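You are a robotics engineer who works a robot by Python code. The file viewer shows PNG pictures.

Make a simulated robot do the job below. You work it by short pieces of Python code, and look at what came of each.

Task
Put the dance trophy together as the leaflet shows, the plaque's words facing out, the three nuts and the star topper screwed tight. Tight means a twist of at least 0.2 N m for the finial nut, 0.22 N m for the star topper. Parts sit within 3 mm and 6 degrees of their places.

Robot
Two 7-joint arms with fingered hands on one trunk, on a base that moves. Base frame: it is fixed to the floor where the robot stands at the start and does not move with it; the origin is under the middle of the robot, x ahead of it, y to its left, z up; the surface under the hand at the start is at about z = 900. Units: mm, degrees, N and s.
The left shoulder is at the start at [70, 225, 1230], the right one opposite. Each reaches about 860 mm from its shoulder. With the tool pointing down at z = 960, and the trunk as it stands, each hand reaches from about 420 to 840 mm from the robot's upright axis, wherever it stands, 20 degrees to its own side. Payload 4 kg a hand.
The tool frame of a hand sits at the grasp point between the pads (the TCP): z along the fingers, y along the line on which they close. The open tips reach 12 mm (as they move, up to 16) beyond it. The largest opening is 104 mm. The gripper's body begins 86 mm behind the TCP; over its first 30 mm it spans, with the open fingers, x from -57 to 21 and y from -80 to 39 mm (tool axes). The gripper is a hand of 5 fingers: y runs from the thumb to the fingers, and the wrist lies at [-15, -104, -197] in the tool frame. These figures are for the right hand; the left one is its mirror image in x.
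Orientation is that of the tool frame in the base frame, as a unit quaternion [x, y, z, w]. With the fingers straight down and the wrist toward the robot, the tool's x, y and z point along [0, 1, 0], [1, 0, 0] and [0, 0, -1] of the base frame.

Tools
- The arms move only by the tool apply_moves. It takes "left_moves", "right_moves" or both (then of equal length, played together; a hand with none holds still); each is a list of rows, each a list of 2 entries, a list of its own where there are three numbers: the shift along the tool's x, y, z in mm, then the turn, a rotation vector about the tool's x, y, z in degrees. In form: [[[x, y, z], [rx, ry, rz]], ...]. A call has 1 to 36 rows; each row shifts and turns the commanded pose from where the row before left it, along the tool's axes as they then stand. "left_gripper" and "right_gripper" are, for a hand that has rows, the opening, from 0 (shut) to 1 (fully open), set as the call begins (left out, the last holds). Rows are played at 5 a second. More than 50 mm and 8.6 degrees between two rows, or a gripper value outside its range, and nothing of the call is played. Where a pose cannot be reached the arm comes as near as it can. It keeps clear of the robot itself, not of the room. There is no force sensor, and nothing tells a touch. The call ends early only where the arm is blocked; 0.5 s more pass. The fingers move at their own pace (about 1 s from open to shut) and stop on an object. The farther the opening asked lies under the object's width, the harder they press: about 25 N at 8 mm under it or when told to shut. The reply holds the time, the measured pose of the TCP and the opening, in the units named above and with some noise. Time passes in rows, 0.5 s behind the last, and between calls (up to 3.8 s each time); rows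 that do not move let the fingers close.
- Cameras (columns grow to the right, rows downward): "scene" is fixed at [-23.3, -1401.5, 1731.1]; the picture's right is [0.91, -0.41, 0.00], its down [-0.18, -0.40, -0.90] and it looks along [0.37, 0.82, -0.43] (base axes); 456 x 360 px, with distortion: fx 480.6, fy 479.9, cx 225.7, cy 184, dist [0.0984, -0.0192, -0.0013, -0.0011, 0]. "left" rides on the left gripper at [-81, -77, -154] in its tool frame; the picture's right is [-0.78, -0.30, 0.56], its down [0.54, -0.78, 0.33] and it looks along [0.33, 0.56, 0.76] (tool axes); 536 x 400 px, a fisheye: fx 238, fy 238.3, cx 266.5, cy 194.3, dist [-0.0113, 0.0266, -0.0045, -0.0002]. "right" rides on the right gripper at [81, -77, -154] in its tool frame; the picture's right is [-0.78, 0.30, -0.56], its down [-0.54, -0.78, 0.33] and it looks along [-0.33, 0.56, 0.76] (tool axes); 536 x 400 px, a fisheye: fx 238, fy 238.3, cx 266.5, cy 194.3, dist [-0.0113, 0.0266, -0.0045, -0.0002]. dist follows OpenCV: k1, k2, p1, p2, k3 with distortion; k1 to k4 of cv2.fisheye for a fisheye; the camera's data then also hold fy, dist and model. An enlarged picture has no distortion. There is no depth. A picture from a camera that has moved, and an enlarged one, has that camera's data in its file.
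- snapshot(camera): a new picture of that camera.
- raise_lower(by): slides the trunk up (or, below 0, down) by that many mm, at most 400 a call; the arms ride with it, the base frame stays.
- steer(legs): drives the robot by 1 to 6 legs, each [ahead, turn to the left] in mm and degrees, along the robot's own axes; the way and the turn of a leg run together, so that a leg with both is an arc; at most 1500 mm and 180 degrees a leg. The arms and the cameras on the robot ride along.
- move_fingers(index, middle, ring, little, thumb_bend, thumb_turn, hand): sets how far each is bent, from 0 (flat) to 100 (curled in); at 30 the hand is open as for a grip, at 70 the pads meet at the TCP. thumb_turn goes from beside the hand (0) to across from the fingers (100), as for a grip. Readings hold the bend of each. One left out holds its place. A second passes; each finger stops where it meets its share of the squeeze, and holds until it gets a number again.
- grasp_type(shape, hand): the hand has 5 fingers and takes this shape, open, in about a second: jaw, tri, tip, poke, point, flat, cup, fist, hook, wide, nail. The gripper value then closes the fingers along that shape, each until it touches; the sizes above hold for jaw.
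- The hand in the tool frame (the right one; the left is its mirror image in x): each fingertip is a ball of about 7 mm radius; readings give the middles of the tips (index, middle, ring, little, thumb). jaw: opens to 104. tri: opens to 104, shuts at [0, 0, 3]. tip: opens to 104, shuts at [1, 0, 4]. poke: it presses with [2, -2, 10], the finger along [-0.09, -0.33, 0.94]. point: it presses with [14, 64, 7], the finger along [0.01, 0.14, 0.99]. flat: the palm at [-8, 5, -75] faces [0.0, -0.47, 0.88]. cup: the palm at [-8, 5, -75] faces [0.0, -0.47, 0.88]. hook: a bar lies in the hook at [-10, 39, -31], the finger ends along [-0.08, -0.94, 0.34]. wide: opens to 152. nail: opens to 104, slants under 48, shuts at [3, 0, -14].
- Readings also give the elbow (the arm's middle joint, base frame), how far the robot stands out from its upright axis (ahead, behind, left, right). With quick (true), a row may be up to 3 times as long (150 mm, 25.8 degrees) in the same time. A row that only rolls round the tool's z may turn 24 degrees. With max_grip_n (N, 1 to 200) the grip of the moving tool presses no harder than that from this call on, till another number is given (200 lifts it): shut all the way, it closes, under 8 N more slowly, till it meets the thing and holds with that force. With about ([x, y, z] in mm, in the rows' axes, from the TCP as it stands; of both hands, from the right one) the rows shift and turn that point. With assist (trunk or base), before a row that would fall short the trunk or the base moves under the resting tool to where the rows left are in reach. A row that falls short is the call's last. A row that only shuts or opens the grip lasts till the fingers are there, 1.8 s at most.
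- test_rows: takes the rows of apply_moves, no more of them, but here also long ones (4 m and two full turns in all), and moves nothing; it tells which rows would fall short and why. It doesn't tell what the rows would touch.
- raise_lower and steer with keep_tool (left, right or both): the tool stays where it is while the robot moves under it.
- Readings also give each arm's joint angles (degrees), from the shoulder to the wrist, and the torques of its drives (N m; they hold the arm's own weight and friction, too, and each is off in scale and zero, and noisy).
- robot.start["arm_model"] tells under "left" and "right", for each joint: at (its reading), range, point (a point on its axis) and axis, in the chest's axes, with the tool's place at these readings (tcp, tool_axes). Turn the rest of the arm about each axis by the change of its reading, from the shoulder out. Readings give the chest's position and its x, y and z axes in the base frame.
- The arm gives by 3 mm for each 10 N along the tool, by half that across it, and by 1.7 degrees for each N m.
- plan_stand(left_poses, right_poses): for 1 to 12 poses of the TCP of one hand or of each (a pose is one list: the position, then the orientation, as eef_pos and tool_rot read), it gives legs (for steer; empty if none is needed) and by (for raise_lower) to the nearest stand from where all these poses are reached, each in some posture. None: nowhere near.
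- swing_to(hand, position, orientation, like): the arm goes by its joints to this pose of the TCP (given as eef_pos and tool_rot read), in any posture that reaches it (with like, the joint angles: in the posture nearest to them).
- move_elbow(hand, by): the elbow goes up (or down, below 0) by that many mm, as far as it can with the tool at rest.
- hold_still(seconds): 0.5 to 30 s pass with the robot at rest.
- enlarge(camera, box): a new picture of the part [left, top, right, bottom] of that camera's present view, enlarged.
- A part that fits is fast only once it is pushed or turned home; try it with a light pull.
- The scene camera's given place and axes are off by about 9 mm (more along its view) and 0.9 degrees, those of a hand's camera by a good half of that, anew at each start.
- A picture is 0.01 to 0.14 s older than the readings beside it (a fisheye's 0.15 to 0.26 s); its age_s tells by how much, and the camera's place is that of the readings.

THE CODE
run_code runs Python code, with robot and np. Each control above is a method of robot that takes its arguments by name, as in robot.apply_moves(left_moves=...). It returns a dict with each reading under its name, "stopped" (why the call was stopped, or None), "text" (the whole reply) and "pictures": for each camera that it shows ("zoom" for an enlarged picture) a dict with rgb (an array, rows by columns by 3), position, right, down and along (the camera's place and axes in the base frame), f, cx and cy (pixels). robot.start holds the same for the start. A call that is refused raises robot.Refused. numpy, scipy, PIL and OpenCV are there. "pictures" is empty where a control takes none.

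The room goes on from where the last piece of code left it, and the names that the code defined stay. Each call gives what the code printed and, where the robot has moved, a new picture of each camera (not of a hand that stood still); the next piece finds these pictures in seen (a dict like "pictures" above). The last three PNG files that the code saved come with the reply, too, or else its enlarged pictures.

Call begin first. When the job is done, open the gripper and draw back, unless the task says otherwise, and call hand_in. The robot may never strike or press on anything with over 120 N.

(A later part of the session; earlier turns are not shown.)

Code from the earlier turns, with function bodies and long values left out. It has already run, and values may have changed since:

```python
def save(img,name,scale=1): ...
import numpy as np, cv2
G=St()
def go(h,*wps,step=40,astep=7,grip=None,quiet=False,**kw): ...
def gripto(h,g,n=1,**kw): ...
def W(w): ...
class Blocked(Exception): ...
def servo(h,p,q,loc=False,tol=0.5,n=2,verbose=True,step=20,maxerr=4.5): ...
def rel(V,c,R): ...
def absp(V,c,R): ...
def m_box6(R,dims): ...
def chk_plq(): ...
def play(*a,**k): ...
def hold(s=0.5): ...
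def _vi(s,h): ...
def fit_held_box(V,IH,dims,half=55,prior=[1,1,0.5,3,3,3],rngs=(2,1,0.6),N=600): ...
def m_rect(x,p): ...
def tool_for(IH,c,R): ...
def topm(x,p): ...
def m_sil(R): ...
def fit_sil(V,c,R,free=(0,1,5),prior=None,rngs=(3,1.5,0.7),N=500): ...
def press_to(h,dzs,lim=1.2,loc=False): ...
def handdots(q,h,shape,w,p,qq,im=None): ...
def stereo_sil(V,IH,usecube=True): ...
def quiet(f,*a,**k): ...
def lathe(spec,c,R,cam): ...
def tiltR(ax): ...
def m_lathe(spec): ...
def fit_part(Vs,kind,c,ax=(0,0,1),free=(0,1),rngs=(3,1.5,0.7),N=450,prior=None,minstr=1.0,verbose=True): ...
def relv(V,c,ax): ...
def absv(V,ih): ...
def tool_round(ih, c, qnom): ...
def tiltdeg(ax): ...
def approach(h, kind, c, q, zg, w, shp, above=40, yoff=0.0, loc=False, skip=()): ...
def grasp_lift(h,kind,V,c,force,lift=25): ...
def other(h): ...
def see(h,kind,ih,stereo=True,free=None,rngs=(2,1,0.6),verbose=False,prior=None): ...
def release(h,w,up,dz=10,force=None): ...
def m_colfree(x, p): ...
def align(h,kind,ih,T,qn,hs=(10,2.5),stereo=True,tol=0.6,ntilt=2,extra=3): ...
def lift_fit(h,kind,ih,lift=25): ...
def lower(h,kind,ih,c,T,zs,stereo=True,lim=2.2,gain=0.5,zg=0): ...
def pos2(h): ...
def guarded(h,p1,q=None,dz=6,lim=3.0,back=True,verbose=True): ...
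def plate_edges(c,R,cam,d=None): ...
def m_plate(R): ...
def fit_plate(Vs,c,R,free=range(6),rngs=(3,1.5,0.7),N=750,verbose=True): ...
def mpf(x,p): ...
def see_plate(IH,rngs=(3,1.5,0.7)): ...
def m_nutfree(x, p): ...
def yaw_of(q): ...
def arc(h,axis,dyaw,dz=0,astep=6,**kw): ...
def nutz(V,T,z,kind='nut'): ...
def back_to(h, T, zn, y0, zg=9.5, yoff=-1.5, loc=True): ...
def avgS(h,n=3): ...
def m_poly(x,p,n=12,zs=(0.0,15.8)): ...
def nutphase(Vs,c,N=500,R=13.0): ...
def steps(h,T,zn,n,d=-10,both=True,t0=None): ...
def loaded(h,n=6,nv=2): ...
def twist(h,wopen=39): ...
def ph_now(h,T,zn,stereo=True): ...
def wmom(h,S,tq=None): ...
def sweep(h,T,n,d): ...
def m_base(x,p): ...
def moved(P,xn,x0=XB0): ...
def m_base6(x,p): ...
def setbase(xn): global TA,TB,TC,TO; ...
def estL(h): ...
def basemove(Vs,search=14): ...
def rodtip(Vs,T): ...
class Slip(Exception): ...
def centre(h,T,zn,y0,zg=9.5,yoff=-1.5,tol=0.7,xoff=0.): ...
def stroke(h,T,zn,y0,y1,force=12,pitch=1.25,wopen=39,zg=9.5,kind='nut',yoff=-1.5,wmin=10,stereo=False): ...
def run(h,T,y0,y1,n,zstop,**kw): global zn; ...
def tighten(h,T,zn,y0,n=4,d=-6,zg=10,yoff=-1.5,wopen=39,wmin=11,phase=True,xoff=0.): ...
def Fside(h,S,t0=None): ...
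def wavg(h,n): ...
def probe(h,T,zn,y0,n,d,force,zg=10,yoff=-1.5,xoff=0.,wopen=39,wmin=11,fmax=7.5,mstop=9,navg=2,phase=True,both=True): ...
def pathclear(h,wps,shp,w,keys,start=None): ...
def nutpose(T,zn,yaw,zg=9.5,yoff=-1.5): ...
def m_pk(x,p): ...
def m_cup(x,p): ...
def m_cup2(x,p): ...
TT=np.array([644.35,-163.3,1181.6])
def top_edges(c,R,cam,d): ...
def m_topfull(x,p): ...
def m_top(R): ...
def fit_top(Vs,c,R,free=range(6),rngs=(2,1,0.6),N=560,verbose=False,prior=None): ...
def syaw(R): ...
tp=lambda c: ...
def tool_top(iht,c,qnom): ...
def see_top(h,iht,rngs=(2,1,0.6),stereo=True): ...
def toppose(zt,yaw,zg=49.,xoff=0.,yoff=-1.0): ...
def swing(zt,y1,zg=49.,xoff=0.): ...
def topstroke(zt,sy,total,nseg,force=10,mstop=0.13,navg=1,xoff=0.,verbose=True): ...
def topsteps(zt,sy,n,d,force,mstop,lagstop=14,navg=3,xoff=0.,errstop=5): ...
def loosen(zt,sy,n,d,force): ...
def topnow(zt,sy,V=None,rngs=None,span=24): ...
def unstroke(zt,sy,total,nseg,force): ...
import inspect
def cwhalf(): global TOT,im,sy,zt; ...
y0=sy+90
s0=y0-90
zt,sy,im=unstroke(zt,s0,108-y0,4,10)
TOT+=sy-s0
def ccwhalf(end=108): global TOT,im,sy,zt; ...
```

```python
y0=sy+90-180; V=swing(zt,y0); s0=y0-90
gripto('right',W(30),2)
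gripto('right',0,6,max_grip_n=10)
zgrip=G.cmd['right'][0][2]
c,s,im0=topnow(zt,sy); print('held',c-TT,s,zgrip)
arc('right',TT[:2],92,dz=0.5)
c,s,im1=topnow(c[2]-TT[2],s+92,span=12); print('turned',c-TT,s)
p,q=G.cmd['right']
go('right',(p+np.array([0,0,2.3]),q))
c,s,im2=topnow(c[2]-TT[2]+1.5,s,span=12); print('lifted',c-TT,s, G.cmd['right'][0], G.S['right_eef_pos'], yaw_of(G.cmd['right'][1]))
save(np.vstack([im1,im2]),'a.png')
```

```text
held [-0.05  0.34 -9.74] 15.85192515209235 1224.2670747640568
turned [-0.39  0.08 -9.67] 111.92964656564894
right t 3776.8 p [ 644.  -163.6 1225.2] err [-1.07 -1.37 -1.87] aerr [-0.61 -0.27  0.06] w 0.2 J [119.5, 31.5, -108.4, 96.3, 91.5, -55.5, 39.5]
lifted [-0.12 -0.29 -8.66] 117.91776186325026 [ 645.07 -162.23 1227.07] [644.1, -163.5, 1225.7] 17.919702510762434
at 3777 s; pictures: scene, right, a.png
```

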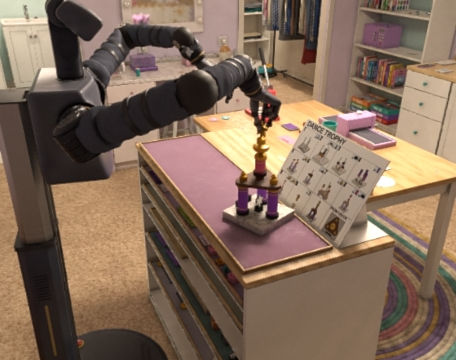

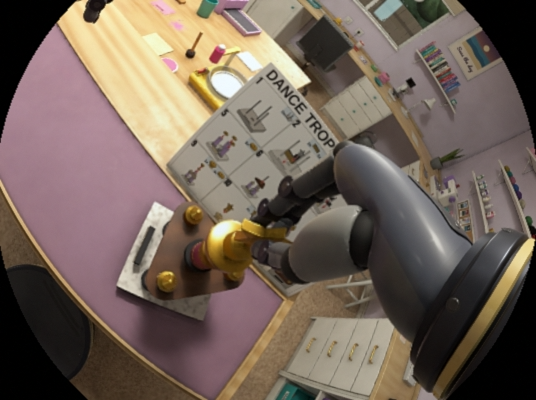

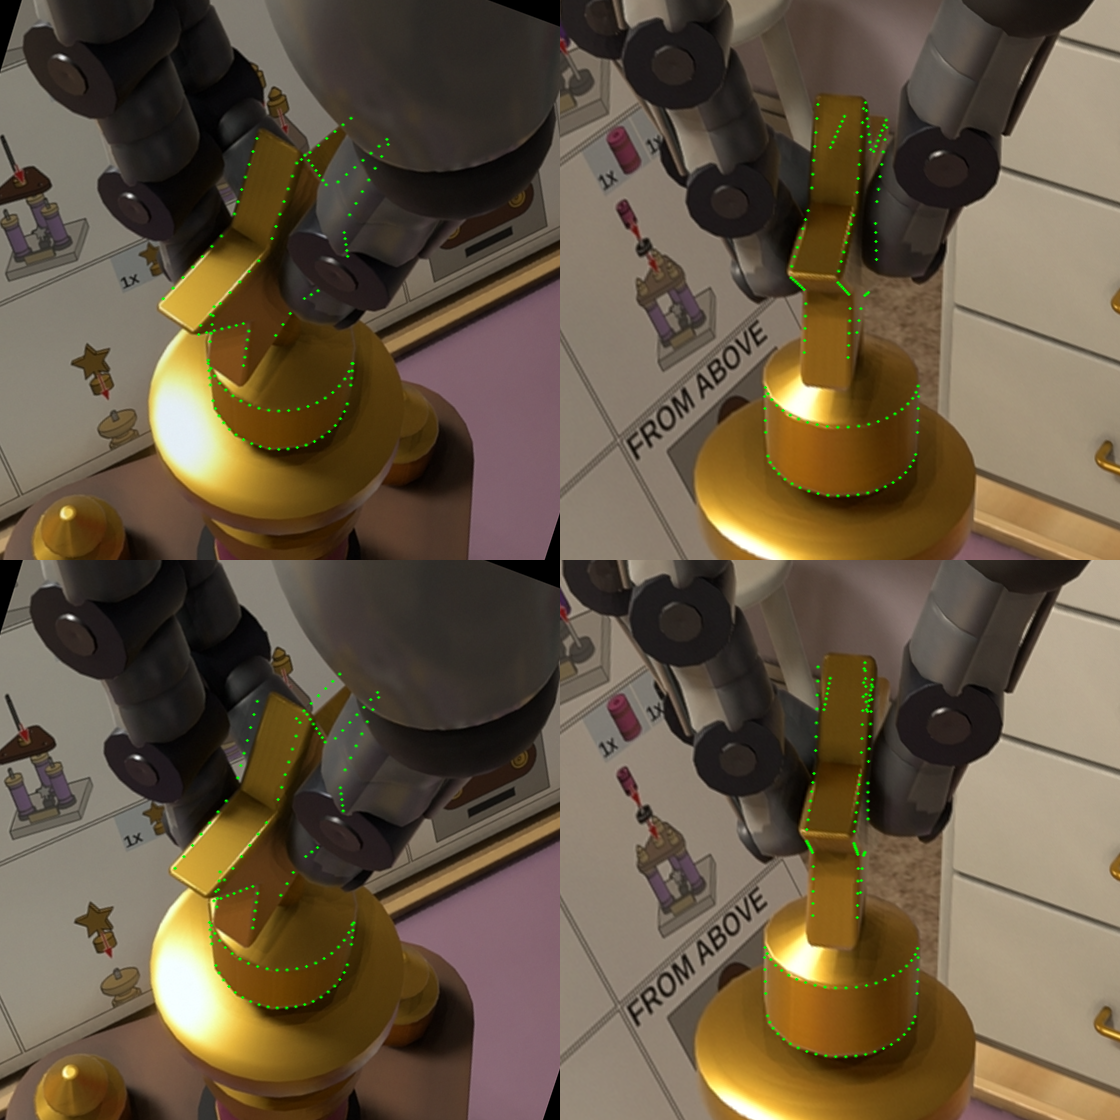

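```python
p,q=G.cmd['right']
go('right',(p+np.array([0,0,-2.5]),q))
gripto('right',W(68),5)
c,s,im=topnow(-9.6,115,span=12); print('free',c-TT,s)
zt=c[2]-TT[2]; sy=s
save(im,'a.png')
```

```text
right t 3777.9 p [ 643.6 -163.  1223.8] err [-1.47 -0.77 -0.77] aerr [-0.58 -0.43  0.06] w 0.3 J [119.4, 31.5, -108.4, 96.6, 91.2, -55.3, 39.9]
free [-0.87  0.21 -9.51] 114.36082364727955
at 3781 s; pictures: scene, right, a.png
```

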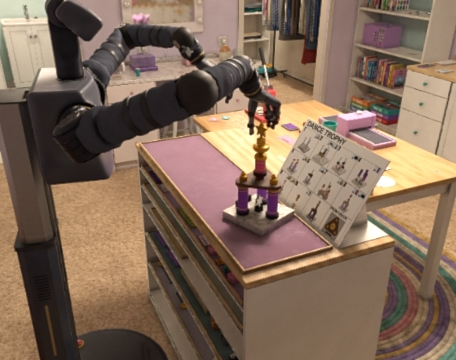

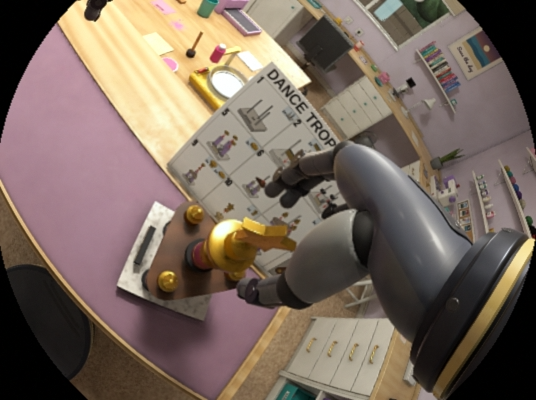

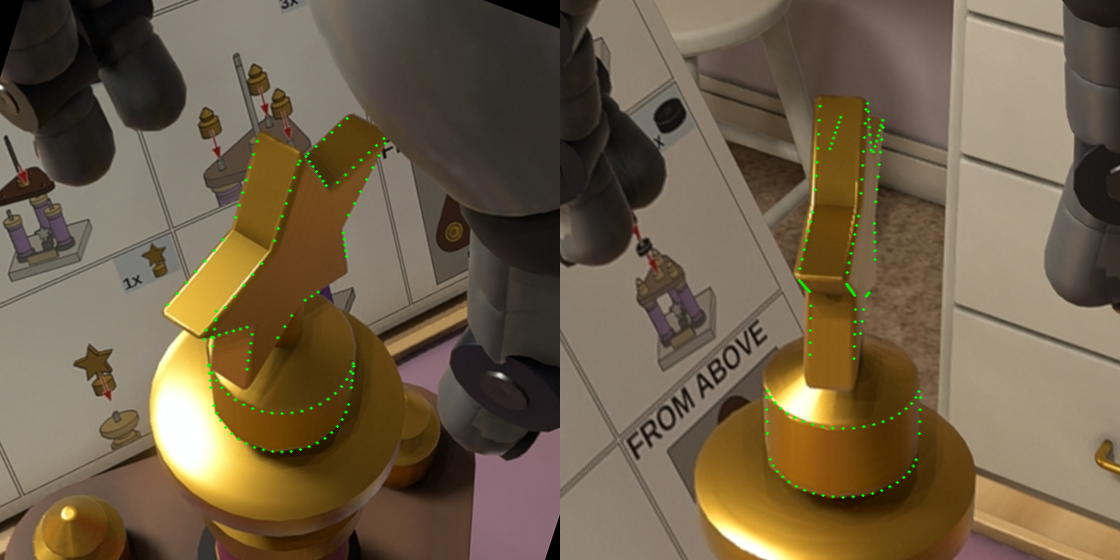

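```python
y0=sy-90; V=swing(zt,y0)
gripto('right',W(30),2)
gripto('right',0,6,max_grip_n=10)
zgrip=G.cmd['right'][0][2]
c,s,im0=topnow(zt,sy,span=12); print('held',c-TT,s,zgrip,G.S['right_gripper_width'])
p,q=G.cmd['right']
go('right',(p+np.array([0,0,2.8]),q))
c,s,im2=topnow(c[2]-TT[2]+2,s,span=12); print('lifted',c-TT,s, G.cmd['right'][0], G.S['right_eef_pos'], yaw_of(G.cmd['right'][1]))
save(np.vstack([im0,im2]),'a.png')
```

```text
held [-0.38 -0.75 -9.62] 127.928330528367 1224.5626981033552 0.9
right t 3787.6 p [ 646.  -162.5 1227.2] err [ 0.57  0.03 -0.16] aerr [-0.09 -0.04 -0.2 ] w 0.9 J [117.4, 32.5, -105.9, 94.5, 95.2, -54.7, 30.1]
lifted [-0.24 -0.67 -7.13] 127.62381253689558 [ 645.43 -162.53 1227.36] [646.0, -162.3, 1227.4] 24.2790221894304
at 3788 s; pictures: scene, right, a.png
```

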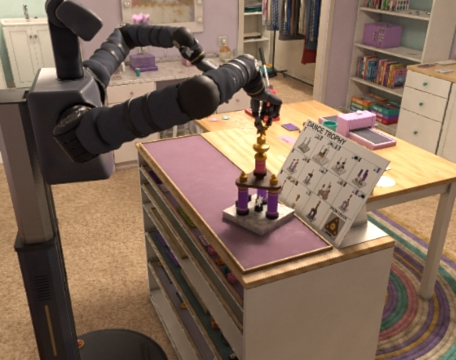

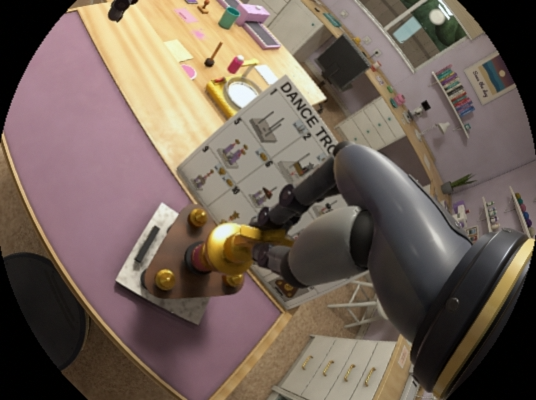

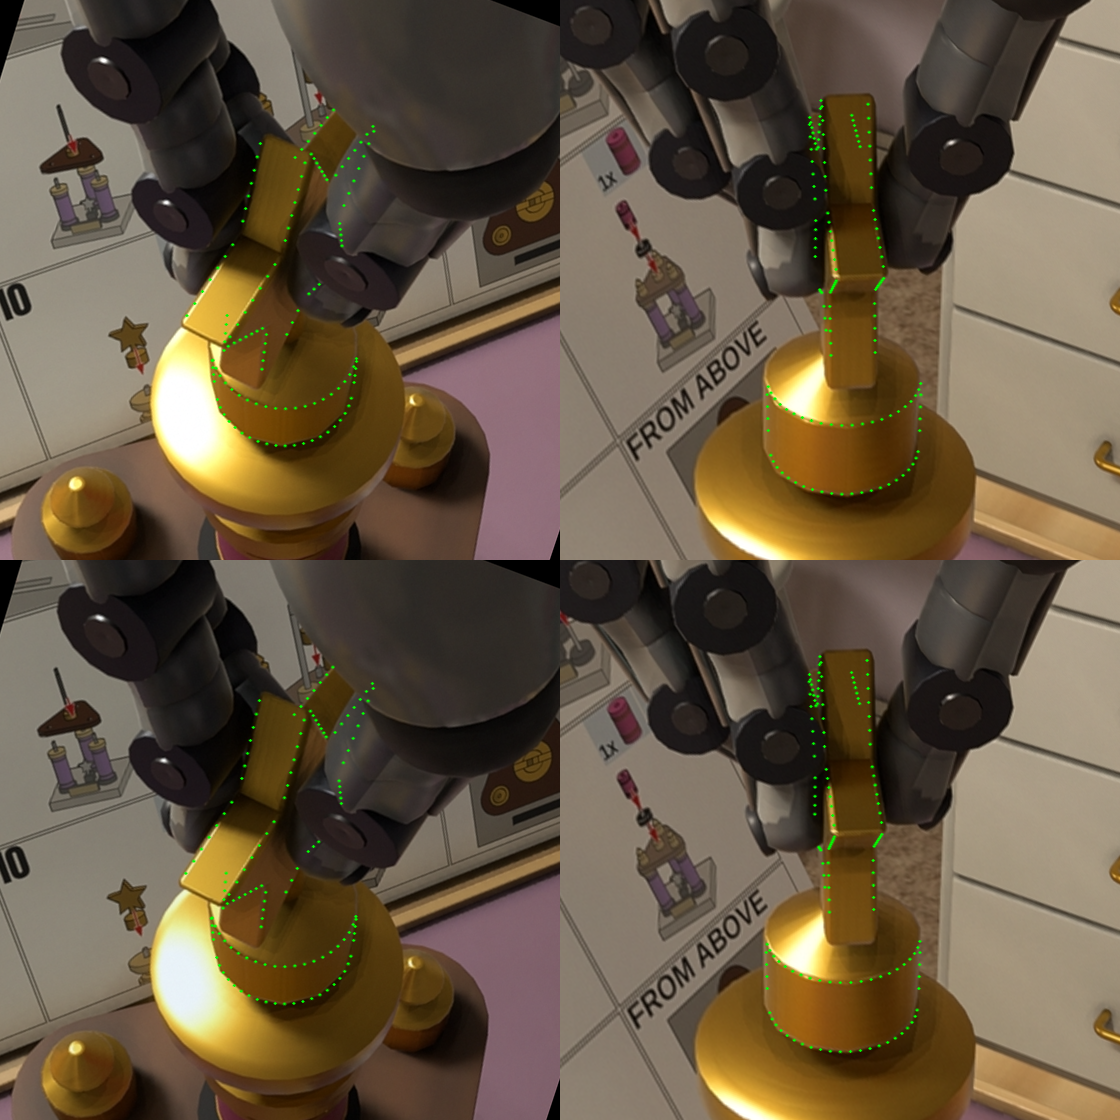

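```python
arc('right',TT[:2],-31.5,dz=0)
c,s,im=topnow(-7.1,96.3,span=8); print('turned',c-TT,s, G.cmd['right'][0],G.S['right_eef_pos'],yaw_of(G.cmd['right'][1]))
save(im,'a.png')
for k in range(4):
    p,q=G.cmd['right']
    go('right',(p+np.array([0,0,-1.05]),q))
    c,s,im=topnow(c[2]-TT[2]-0.5,s,span=8); print('down',k,c-TT,s)
save(im,'b.png')
```

```text
turned [-0.62 -1.1  -8.05] 93.89188962685616 [ 645.68 -163.21 1227.36] [645.3, -163.4, 1227.9] -7.220977810569629
right t 3790.4 p [ 645.2 -163.5 1227.9] err [-0.48 -0.29  1.59] aerr [ 0.22 -0.01  0.41] w 0.9 J [124.6, 25.2, -113.5, 97.5, 85.0, -64.0, 71.3]
down 0 [-0.74 -0.28 -7.47] 96.68778735952826
right t 3791.4 p [ 644.8 -161.7 1226.2] err [-0.88  1.51  0.94] aerr [ 0.21 -0.17  0.41] w 0.9 J [124.5, 25.1, -113.5, 97.6, 84.8, -64.0, 71.5]
down 1 [-0.34 -0.12 -8.97] 98.41716435207898
right t 3792.5 p [ 645.8 -163.3 1224.6] err [ 0.12 -0.09  0.39] aerr [ 0.22 -0.01  0.41] w 0.8 J [124.3, 25.1, -113.6, 97.5, 84.7, -63.9, 71.5]
down 2 [  0.14  -0.29 -10.1 ] 94.7283723236388
right t 3793.4 p [ 645.8 -163.2 1224.4] err [0.12 0.01 1.24] aerr [ 0.21 -0.17  0.41] w 0.8 J [124.2, 25.1, -113.6, 97.5, 84.6, -63.8, 71.6]
down 3 [  0.43  -0.97 -11.01] 93.8356972627413
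at 3794 s; pictures: scene, right, a.png, b.png
```

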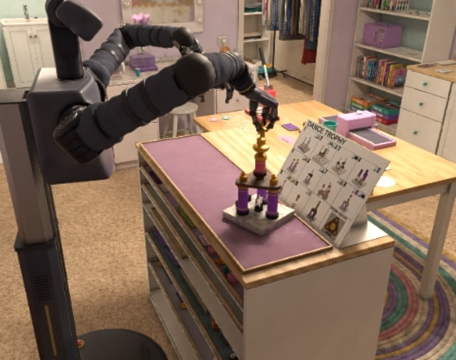

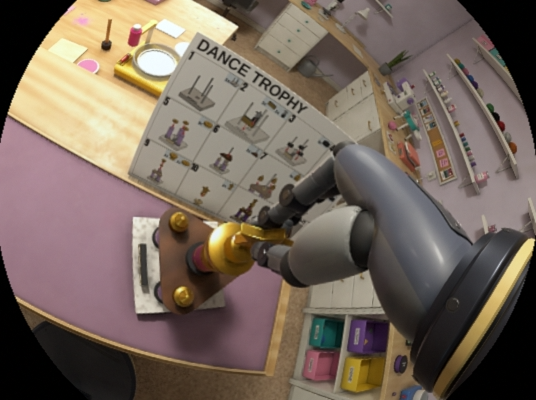

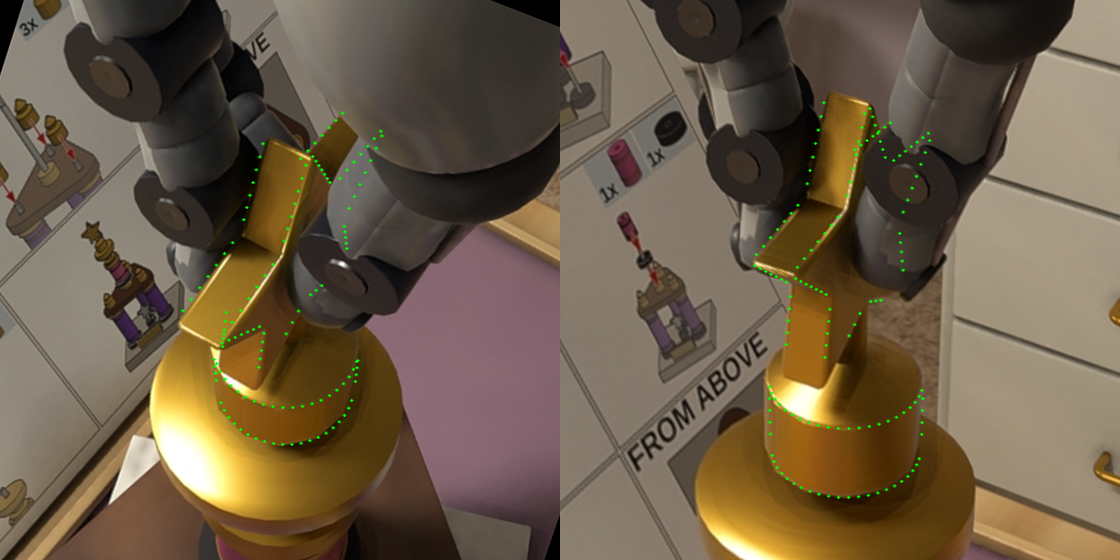

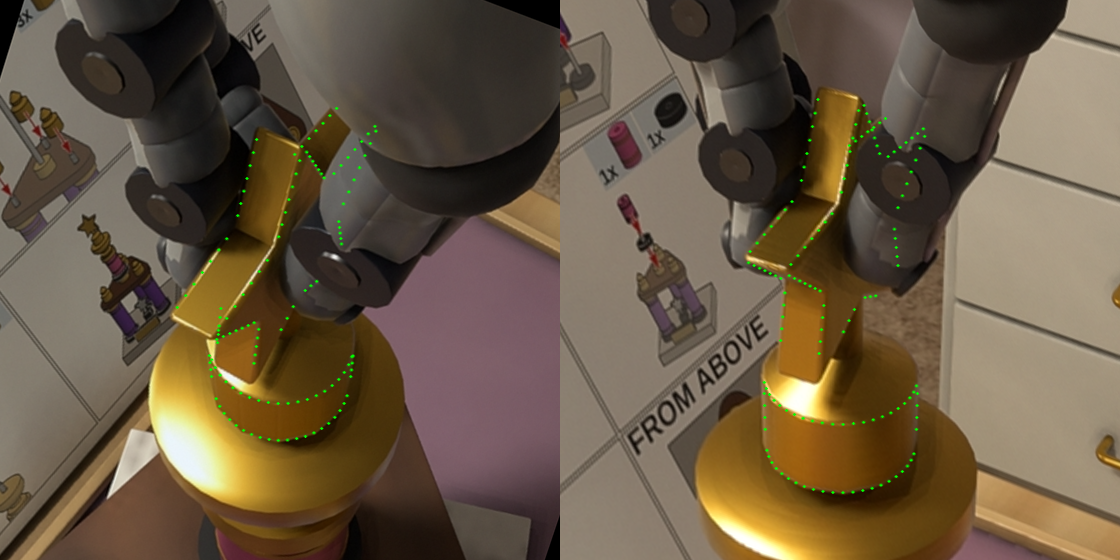

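```python
s_start=95.0
arc('right',TT[:2],-80,dz=-0.28)
c,s,im=topnow(-9.8,s_start-80); print('held',c-TT,s,wavg('right',2))
gripto('right',W(68),5)
c,s,im=topnow(-9.9,s); print('free',c-TT,s)
zt=c[2]-TT[2]; sy=s; TOT=sy-s_start; print(TOT,zt,sy)
save(im,'a.png')
```

```text
held [-0.33  0.36 -9.82] 16.309874671149778 (np.float64(0.11734884311245336), array([ 0.13, -0.27,  0.25]))
free [-0.07  0.55 -9.53] 15.88683630689928
-79.11316369310072 -9.5305475012849 15.88683630689928
at 3801 s; pictures: scene, right, a.png
```

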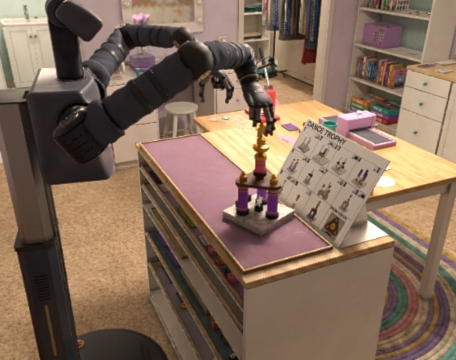

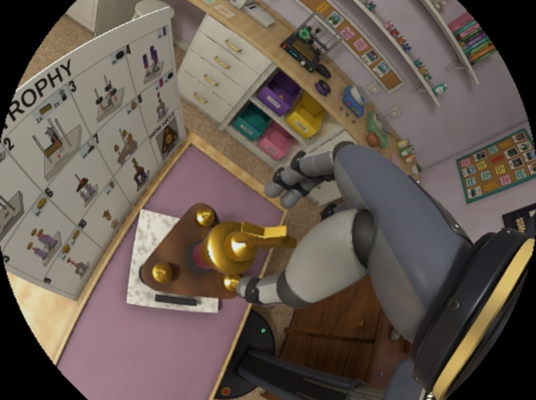

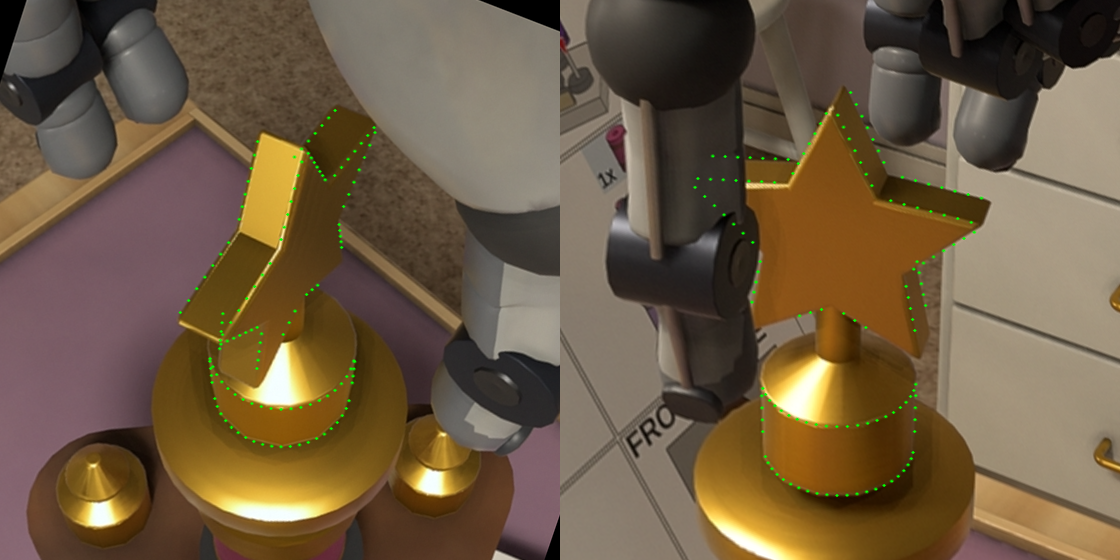

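```python
for k in range(3): cwhalf()
save(im,'a.png')
```

```text
m0 0.03 m1 0.07 held [ -0.24   0.34 -10.45] -166.3 free [ -0.19   0.36 -10.32] -166.6 turned -182.5 base [ 644.47 -163.54   22.01]
TOT -261.6 zt -10.32 sy -166.6
m0 -0.01 m1 0.07 held [ -0.25   0.58 -10.94] -168.8 free [ -0.29   0.29 -11.12] -168.4 turned -181.7 base [ 645.18 -164.34   22.26]
TOT -443.4 zt -11.12 sy -168.4
m0 0.01 m1 0.06 held [ -0.1   -0.06 -11.91] -123.7 free [ -0.11   0.19 -11.65] -124.4 turned -136.0 base [ 644.66 -162.35   22.37]
TOT -579.4 zt -11.65 sy -124.4
at 3875 s; pictures: scene, right, a.png
```

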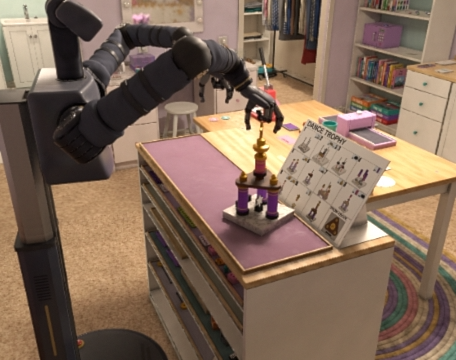

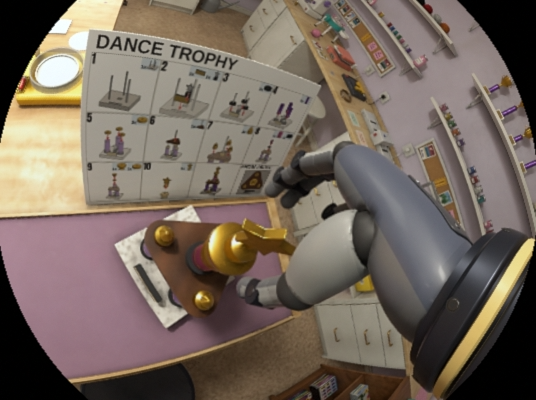

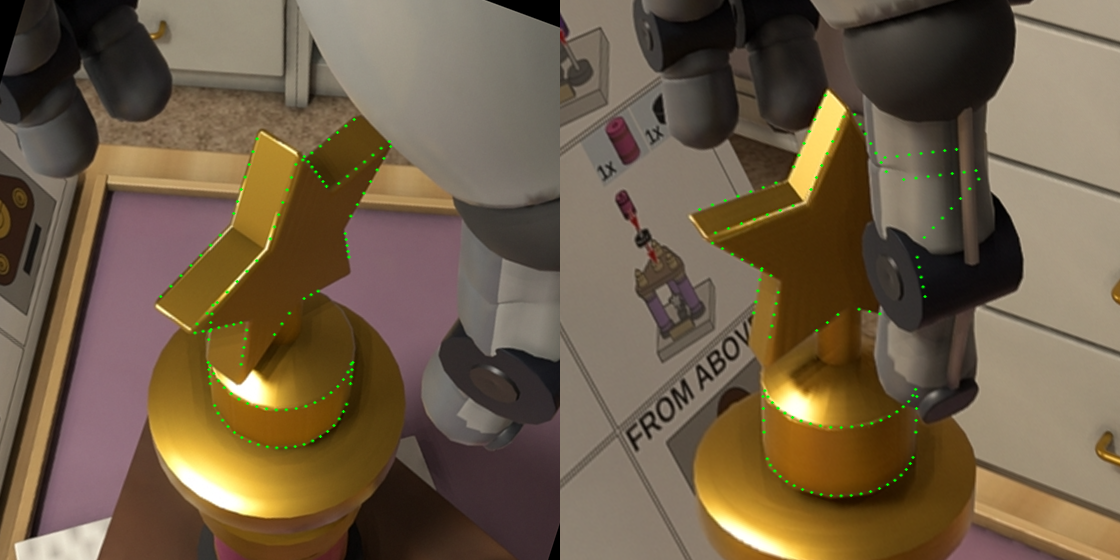

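```python
y0=(sy+90+60)%180-60; V=swing(zt,y0); s0=y0-90
zt,sy,im=topstroke(zt,s0,-50,3,mstop=0.22,navg=2,verbose=True)
d=(sy-s0+270)%360-270; TOT+=d
print('TOT %.1f zt %.2f sy %.1f'%(TOT,zt,sy))
for k in range(2): cwhalf()
save(im,'a.png')
```

```text
turn twist Fx Fy w err
[[  0.     0.03  -0.04  -1.09   3.2   -0.16  -0.52   0.18]
 [-16.67  -0.03  -1.4   -0.95   3.2   -0.44  -0.47   0.24]
 [-33.33   0.05  -0.66  -0.9    4.8    0.05  -1.37  -0.6 ]
 [-50.     0.05  -0.27  -0.29   4.9   -1.52  -0.33  -1.14]]
m0 0.07 m1 0.08 held [ -0.32   0.44 -11.67] -170.6 free [ -0.28   0.4  -11.72] -170.6 turned -46.3 base [ 644.98 -161.97   22.47]
TOT -625.6 zt -11.72 sy -170.6
m0 0.04 m1 0.08 held [ -0.48   0.31 -12.35] -170.7 free [ -0.35   0.42 -12.25] -170.9 turned -180.2 base [ 645.23 -164.09   22.28]
TOT -805.9 zt -12.25 sy -170.9
m0 0.02 m1 0.10 held [ -0.36   0.32 -12.93] -170.7 free [ -0.28   0.4  -12.95] -170.9 turned -180.0 base [ 644.01 -162.95   22.25]
TOT -985.9 zt -12.95 sy -170.9
at 3944 s; pictures: scene, right, a.png
```

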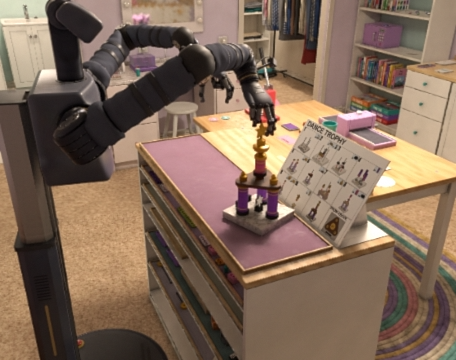

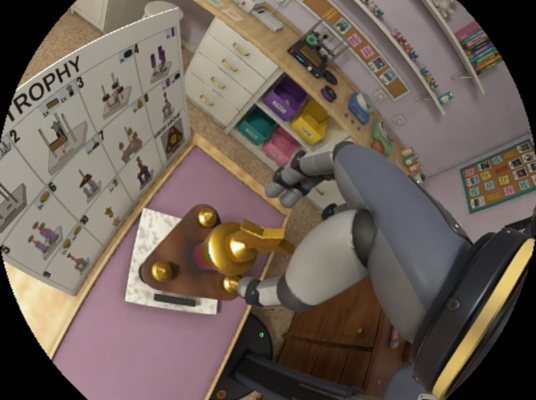

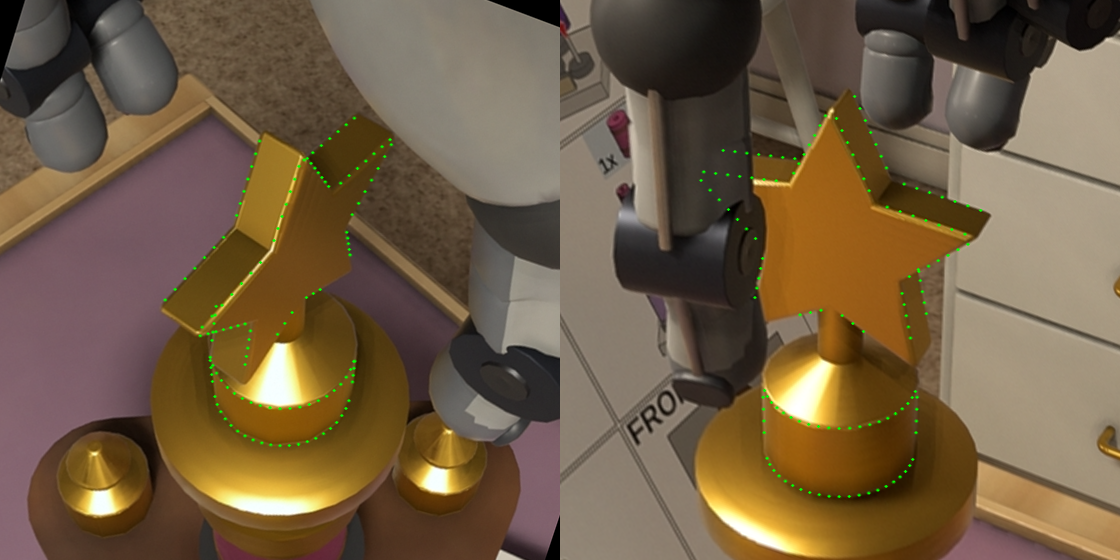

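```python
for k in range(2): cwhalf()
y0=(sy+90+60)%180-60; V=swing(zt,y0); s0=y0-90
tot=max(-100,-1420-TOT-10)
print('stroke',tot)
zt,sy,im=topstroke(zt,s0,tot,4,mstop=0.2,navg=2,verbose=True)
d=(sy-s0+270)%360-270; TOT+=d
print('TOT %.1f zt %.2f sy %.1f'%(TOT,zt,sy))
save(im,'a.png')
```

```text
m0 0.04 m1 0.07 held [ -0.31   0.48 -13.37] -167.3 free [ -0.28   0.41 -13.52] -167.2 turned -176.3 base [ 645.04 -163.33   22.29]
TOT -1162.2 zt -13.52 sy -167.2
m0 0.06 m1 0.06 held [ -0.28   0.59 -13.95] -165.1 free [ -0.31   0.38 -14.07] -164.7 turned -177.5 base [ 645.26 -163.36   22.42]
TOT -1339.7 zt -14.07 sy -164.7
stroke -90.28336795786413
 turn twist Fx Fy w err
[[  0.    -0.05  -0.7   -2.38   2.7   -0.52   0.79  -0.03]
 [-22.57   0.03  -0.78  -2.86   3.4   -1.13   0.74  -0.25]
 [-45.14   0.02  -1.32  -3.39   1.8    0.14   0.1    1.12]
 [-67.71   0.02  -2.39  -3.07   1.7   -0.73   1.16   1.5 ]
 [-90.28   0.2   -2.74  -2.61   1.7    0.74   0.87   1.38]]
m0 0.05 m1 -0.00 held [ -0.17   0.04 -14.39] -60.8 free [ -0.04   0.09 -14.17] -60.6 turned -75.9 base [ 645.55 -162.23   22.53]
TOT -1415.6 zt -14.17 sy -60.6
at 4014 s; pictures: scene, right, a.png
```

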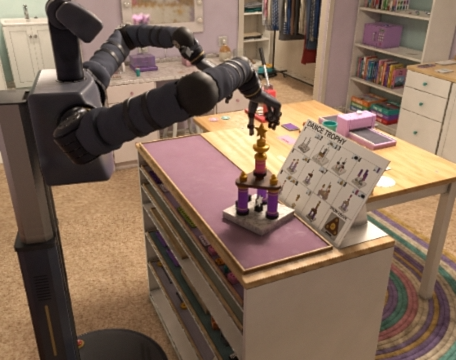

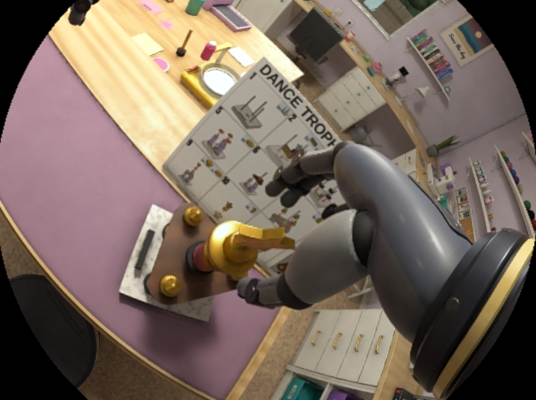

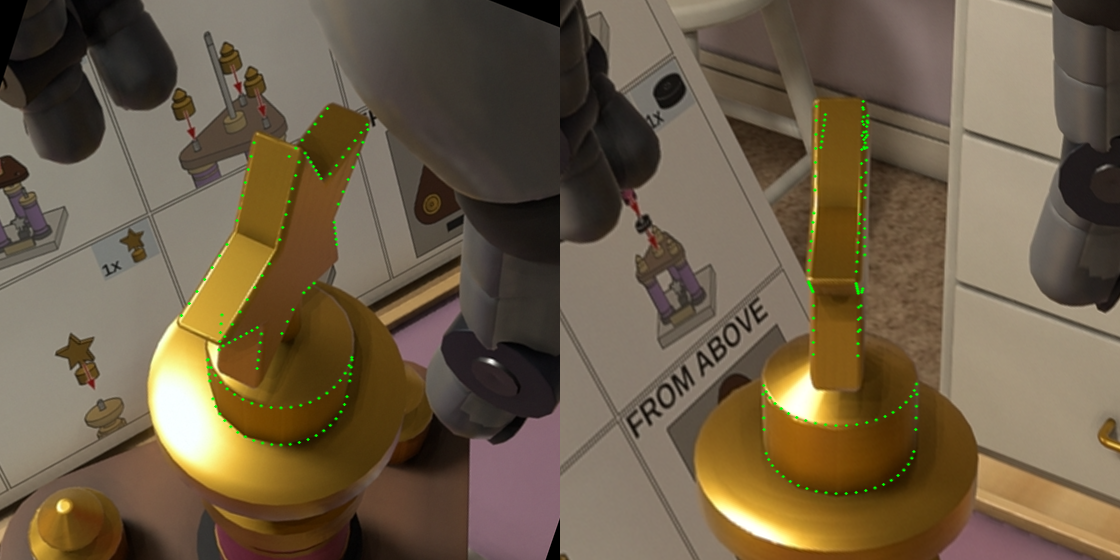

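```python
y0=(sy+90+60)%180-60; V=swing(-14.5,y0); s0=y0-90
zt,sy,im=topsteps(-14.5,s0,7,-10,200,0.40,lagstop=22,navg=4)
d=(sy-s0+270)%360-270; TOT+=d
print('TOT %.1f zt %.2f sy %.1f'%(TOT,zt,sy))
save(im,'a.png')
```

```text
hand star lag twist Fx Fy w pos
[[  29.23  -61.13   -0.36    0.     -0.4     1.69    2.4    -0.23   -0.06  -14.65]
 [  19.4   -61.53    9.07    0.13   -3.15    1.46    2.5     0.31   -0.07  -14.37]
 [   9.73  -65.5    14.77    0.11   -1.37    2.64    1.3    -0.11    0.33  -14.13]
 [  -0.61  -79.06   11.56    0.11   -1.69    2.06    1.3     0.06    0.03  -14.41]
 [ -10.42  -91.64    8.79    0.14   -1.21    0.62    1.7     0.28   -0.31  -14.9 ]
 [ -20.67 -100.22   10.45    0.21   -0.49    0.75    1.7     0.18    0.04  -14.53]
 [ -30.32 -109.31   11.01    0.23   -1.22    0.34    1.7     0.29   -0.66  -15.29]
 [ -40.24 -116.92   13.32    0.21   -1.59   -0.93    1.7     0.14   -0.57  -15.31]]
m0 0.07 m1 0.06 free [  0.14  -0.26 -15.22] -117.1 base [ 645.36 -162.56   22.41]
TOT -1472.1 zt -15.22 sy -117.1
at 4046 s; pictures: scene, right, a.png
```

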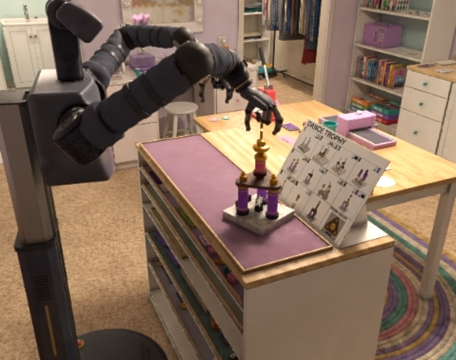

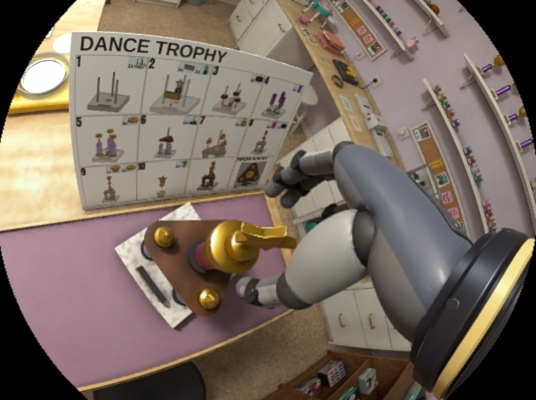

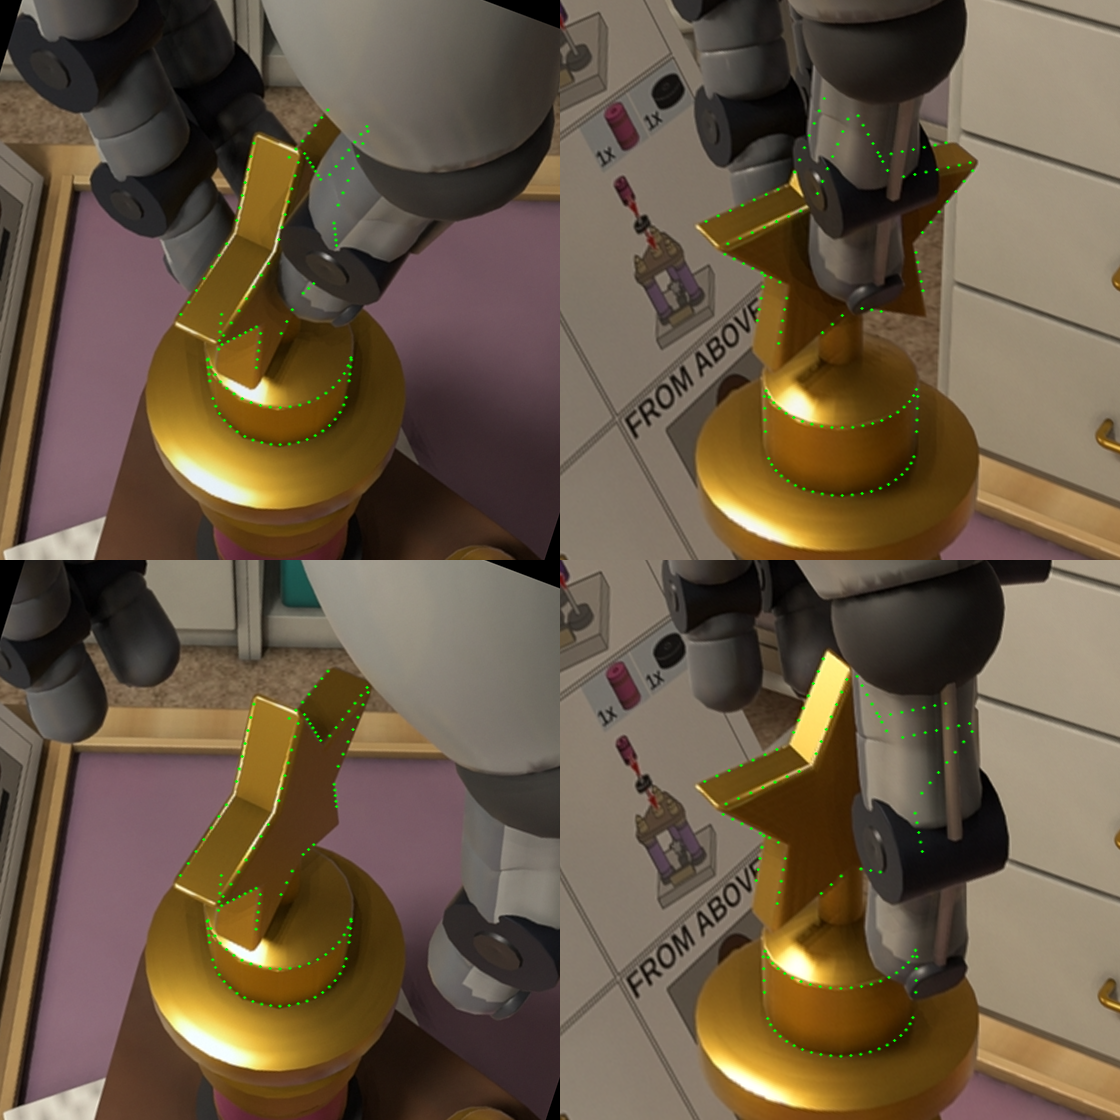

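```python
y0=(sy+90+60)%180-60; V=swing(-14.7,y0); s0=y0-90
zt,sy,im=topsteps(-14.7,s0,6,-8.3,200,0.45,lagstop=23,navg=5)
d=(sy-s0+270)%360-270; TOT+=d
print('TOT %.1f zt %.2f sy %.1f'%(TOT,zt,sy))
save(im,'a.png')
```

```text
hand star lag twist Fx Fy w pos
[[ -27.55 -116.47    1.09   -0.03    1.95   -0.87    1.9     0.19   -0.18  -15.16]
 [ -35.39 -117.03    8.36    0.11   -2.49   -1.73    2.6     0.09   -0.34  -15.09]
 [ -43.5  -119.2    14.31    0.18   -3.92   -0.58    1.6     0.     -0.53  -15.26]
 [ -51.99 -128.23   13.76    0.09   -2.26   -2.72    0.9    -0.07   -0.37  -15.09]
 [ -60.23 -130.41   19.82    0.23   -0.27   -2.38    1.6    -0.13   -0.14  -15.02]
 [ -68.21 -135.33   22.87    0.29    0.69   -1.87    1.8    -0.14   -0.19  -15.05]
 [ -76.67 -145.08   21.59    0.34    1.66   -1.75    1.8    -0.46    0.13  -14.9 ]]
m0 0.08 m1 0.11 free [ -0.28   0.4  -14.61] -148.4 base [ 645.15 -162.78   22.4 ]
TOT -1503.4 zt -14.61 sy -148.4
at 4079 s; pictures: scene, right, a.png
```

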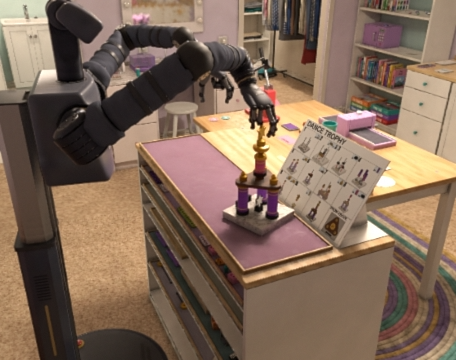

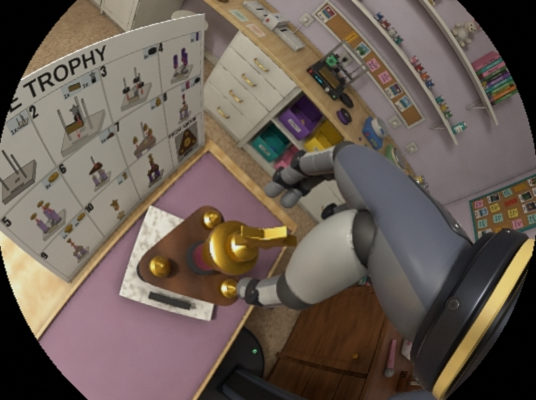

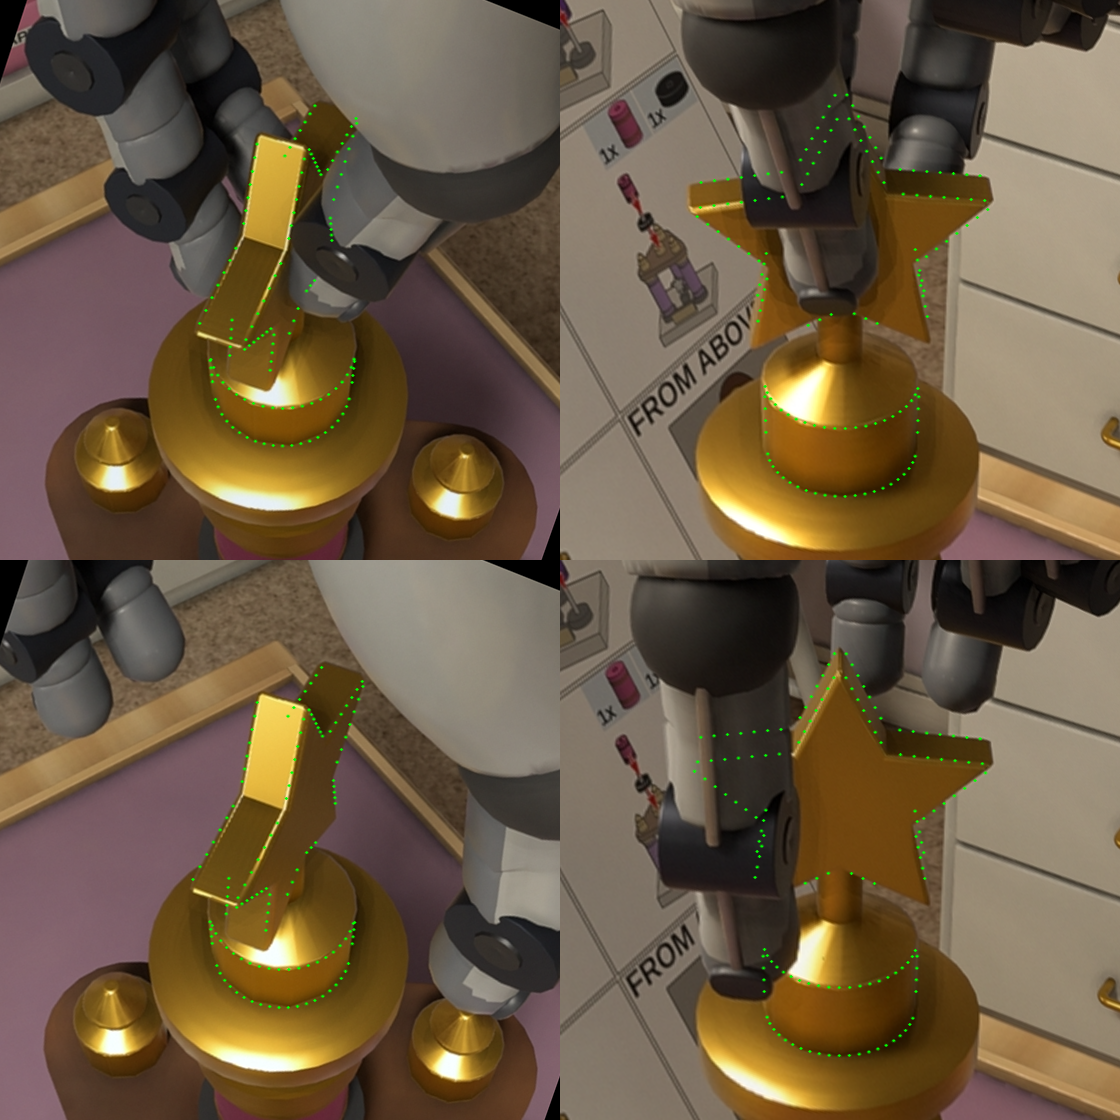

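```python
y0=sy+90; V=swing(-14.7,y0); s0=y0-90
zt,sy,im=topsteps(-14.7,s0,5,-6.2,200,0.52,lagstop=27,navg=6)
d=(sy-s0+270)%360-270; TOT+=d
print('TOT %.1f zt %.2f sy %.1f'%(TOT,zt,sy))
save(im,'a.png')
```

```text
hand star lag twist Fx Fy w pos
[[ -57.98 -147.43    0.54    0.07   -0.67    0.27    3.9    -0.16   -0.16  -15.11]
 [ -64.12 -147.07    7.04    0.03   -3.27   -0.05    3.1    -0.28   -0.14  -15.04]
 [ -70.33 -148.38   11.95    0.14   -1.88    1.04    2.7    -0.25    0.08  -14.88]
 [ -76.23 -150.31   15.91    0.33   -1.26    1.22    2.7    -0.46    0.2   -14.76]
 [ -82.35 -153.12   19.22    0.3    -1.9     0.37    2.4    -0.22    0.4   -14.45]
 [ -88.68 -159.51   19.17    0.45   -0.4    -0.86    3.5     0.07    0.5   -14.51]]
m0 0.07 m1 0.06 free [ -0.14   0.58 -14.44] -159.9 base [ 645.03 -162.5    22.24]
TOT -1514.9 zt -14.44 sy -159.9
at 4113 s; pictures: scene, right, a.png
```

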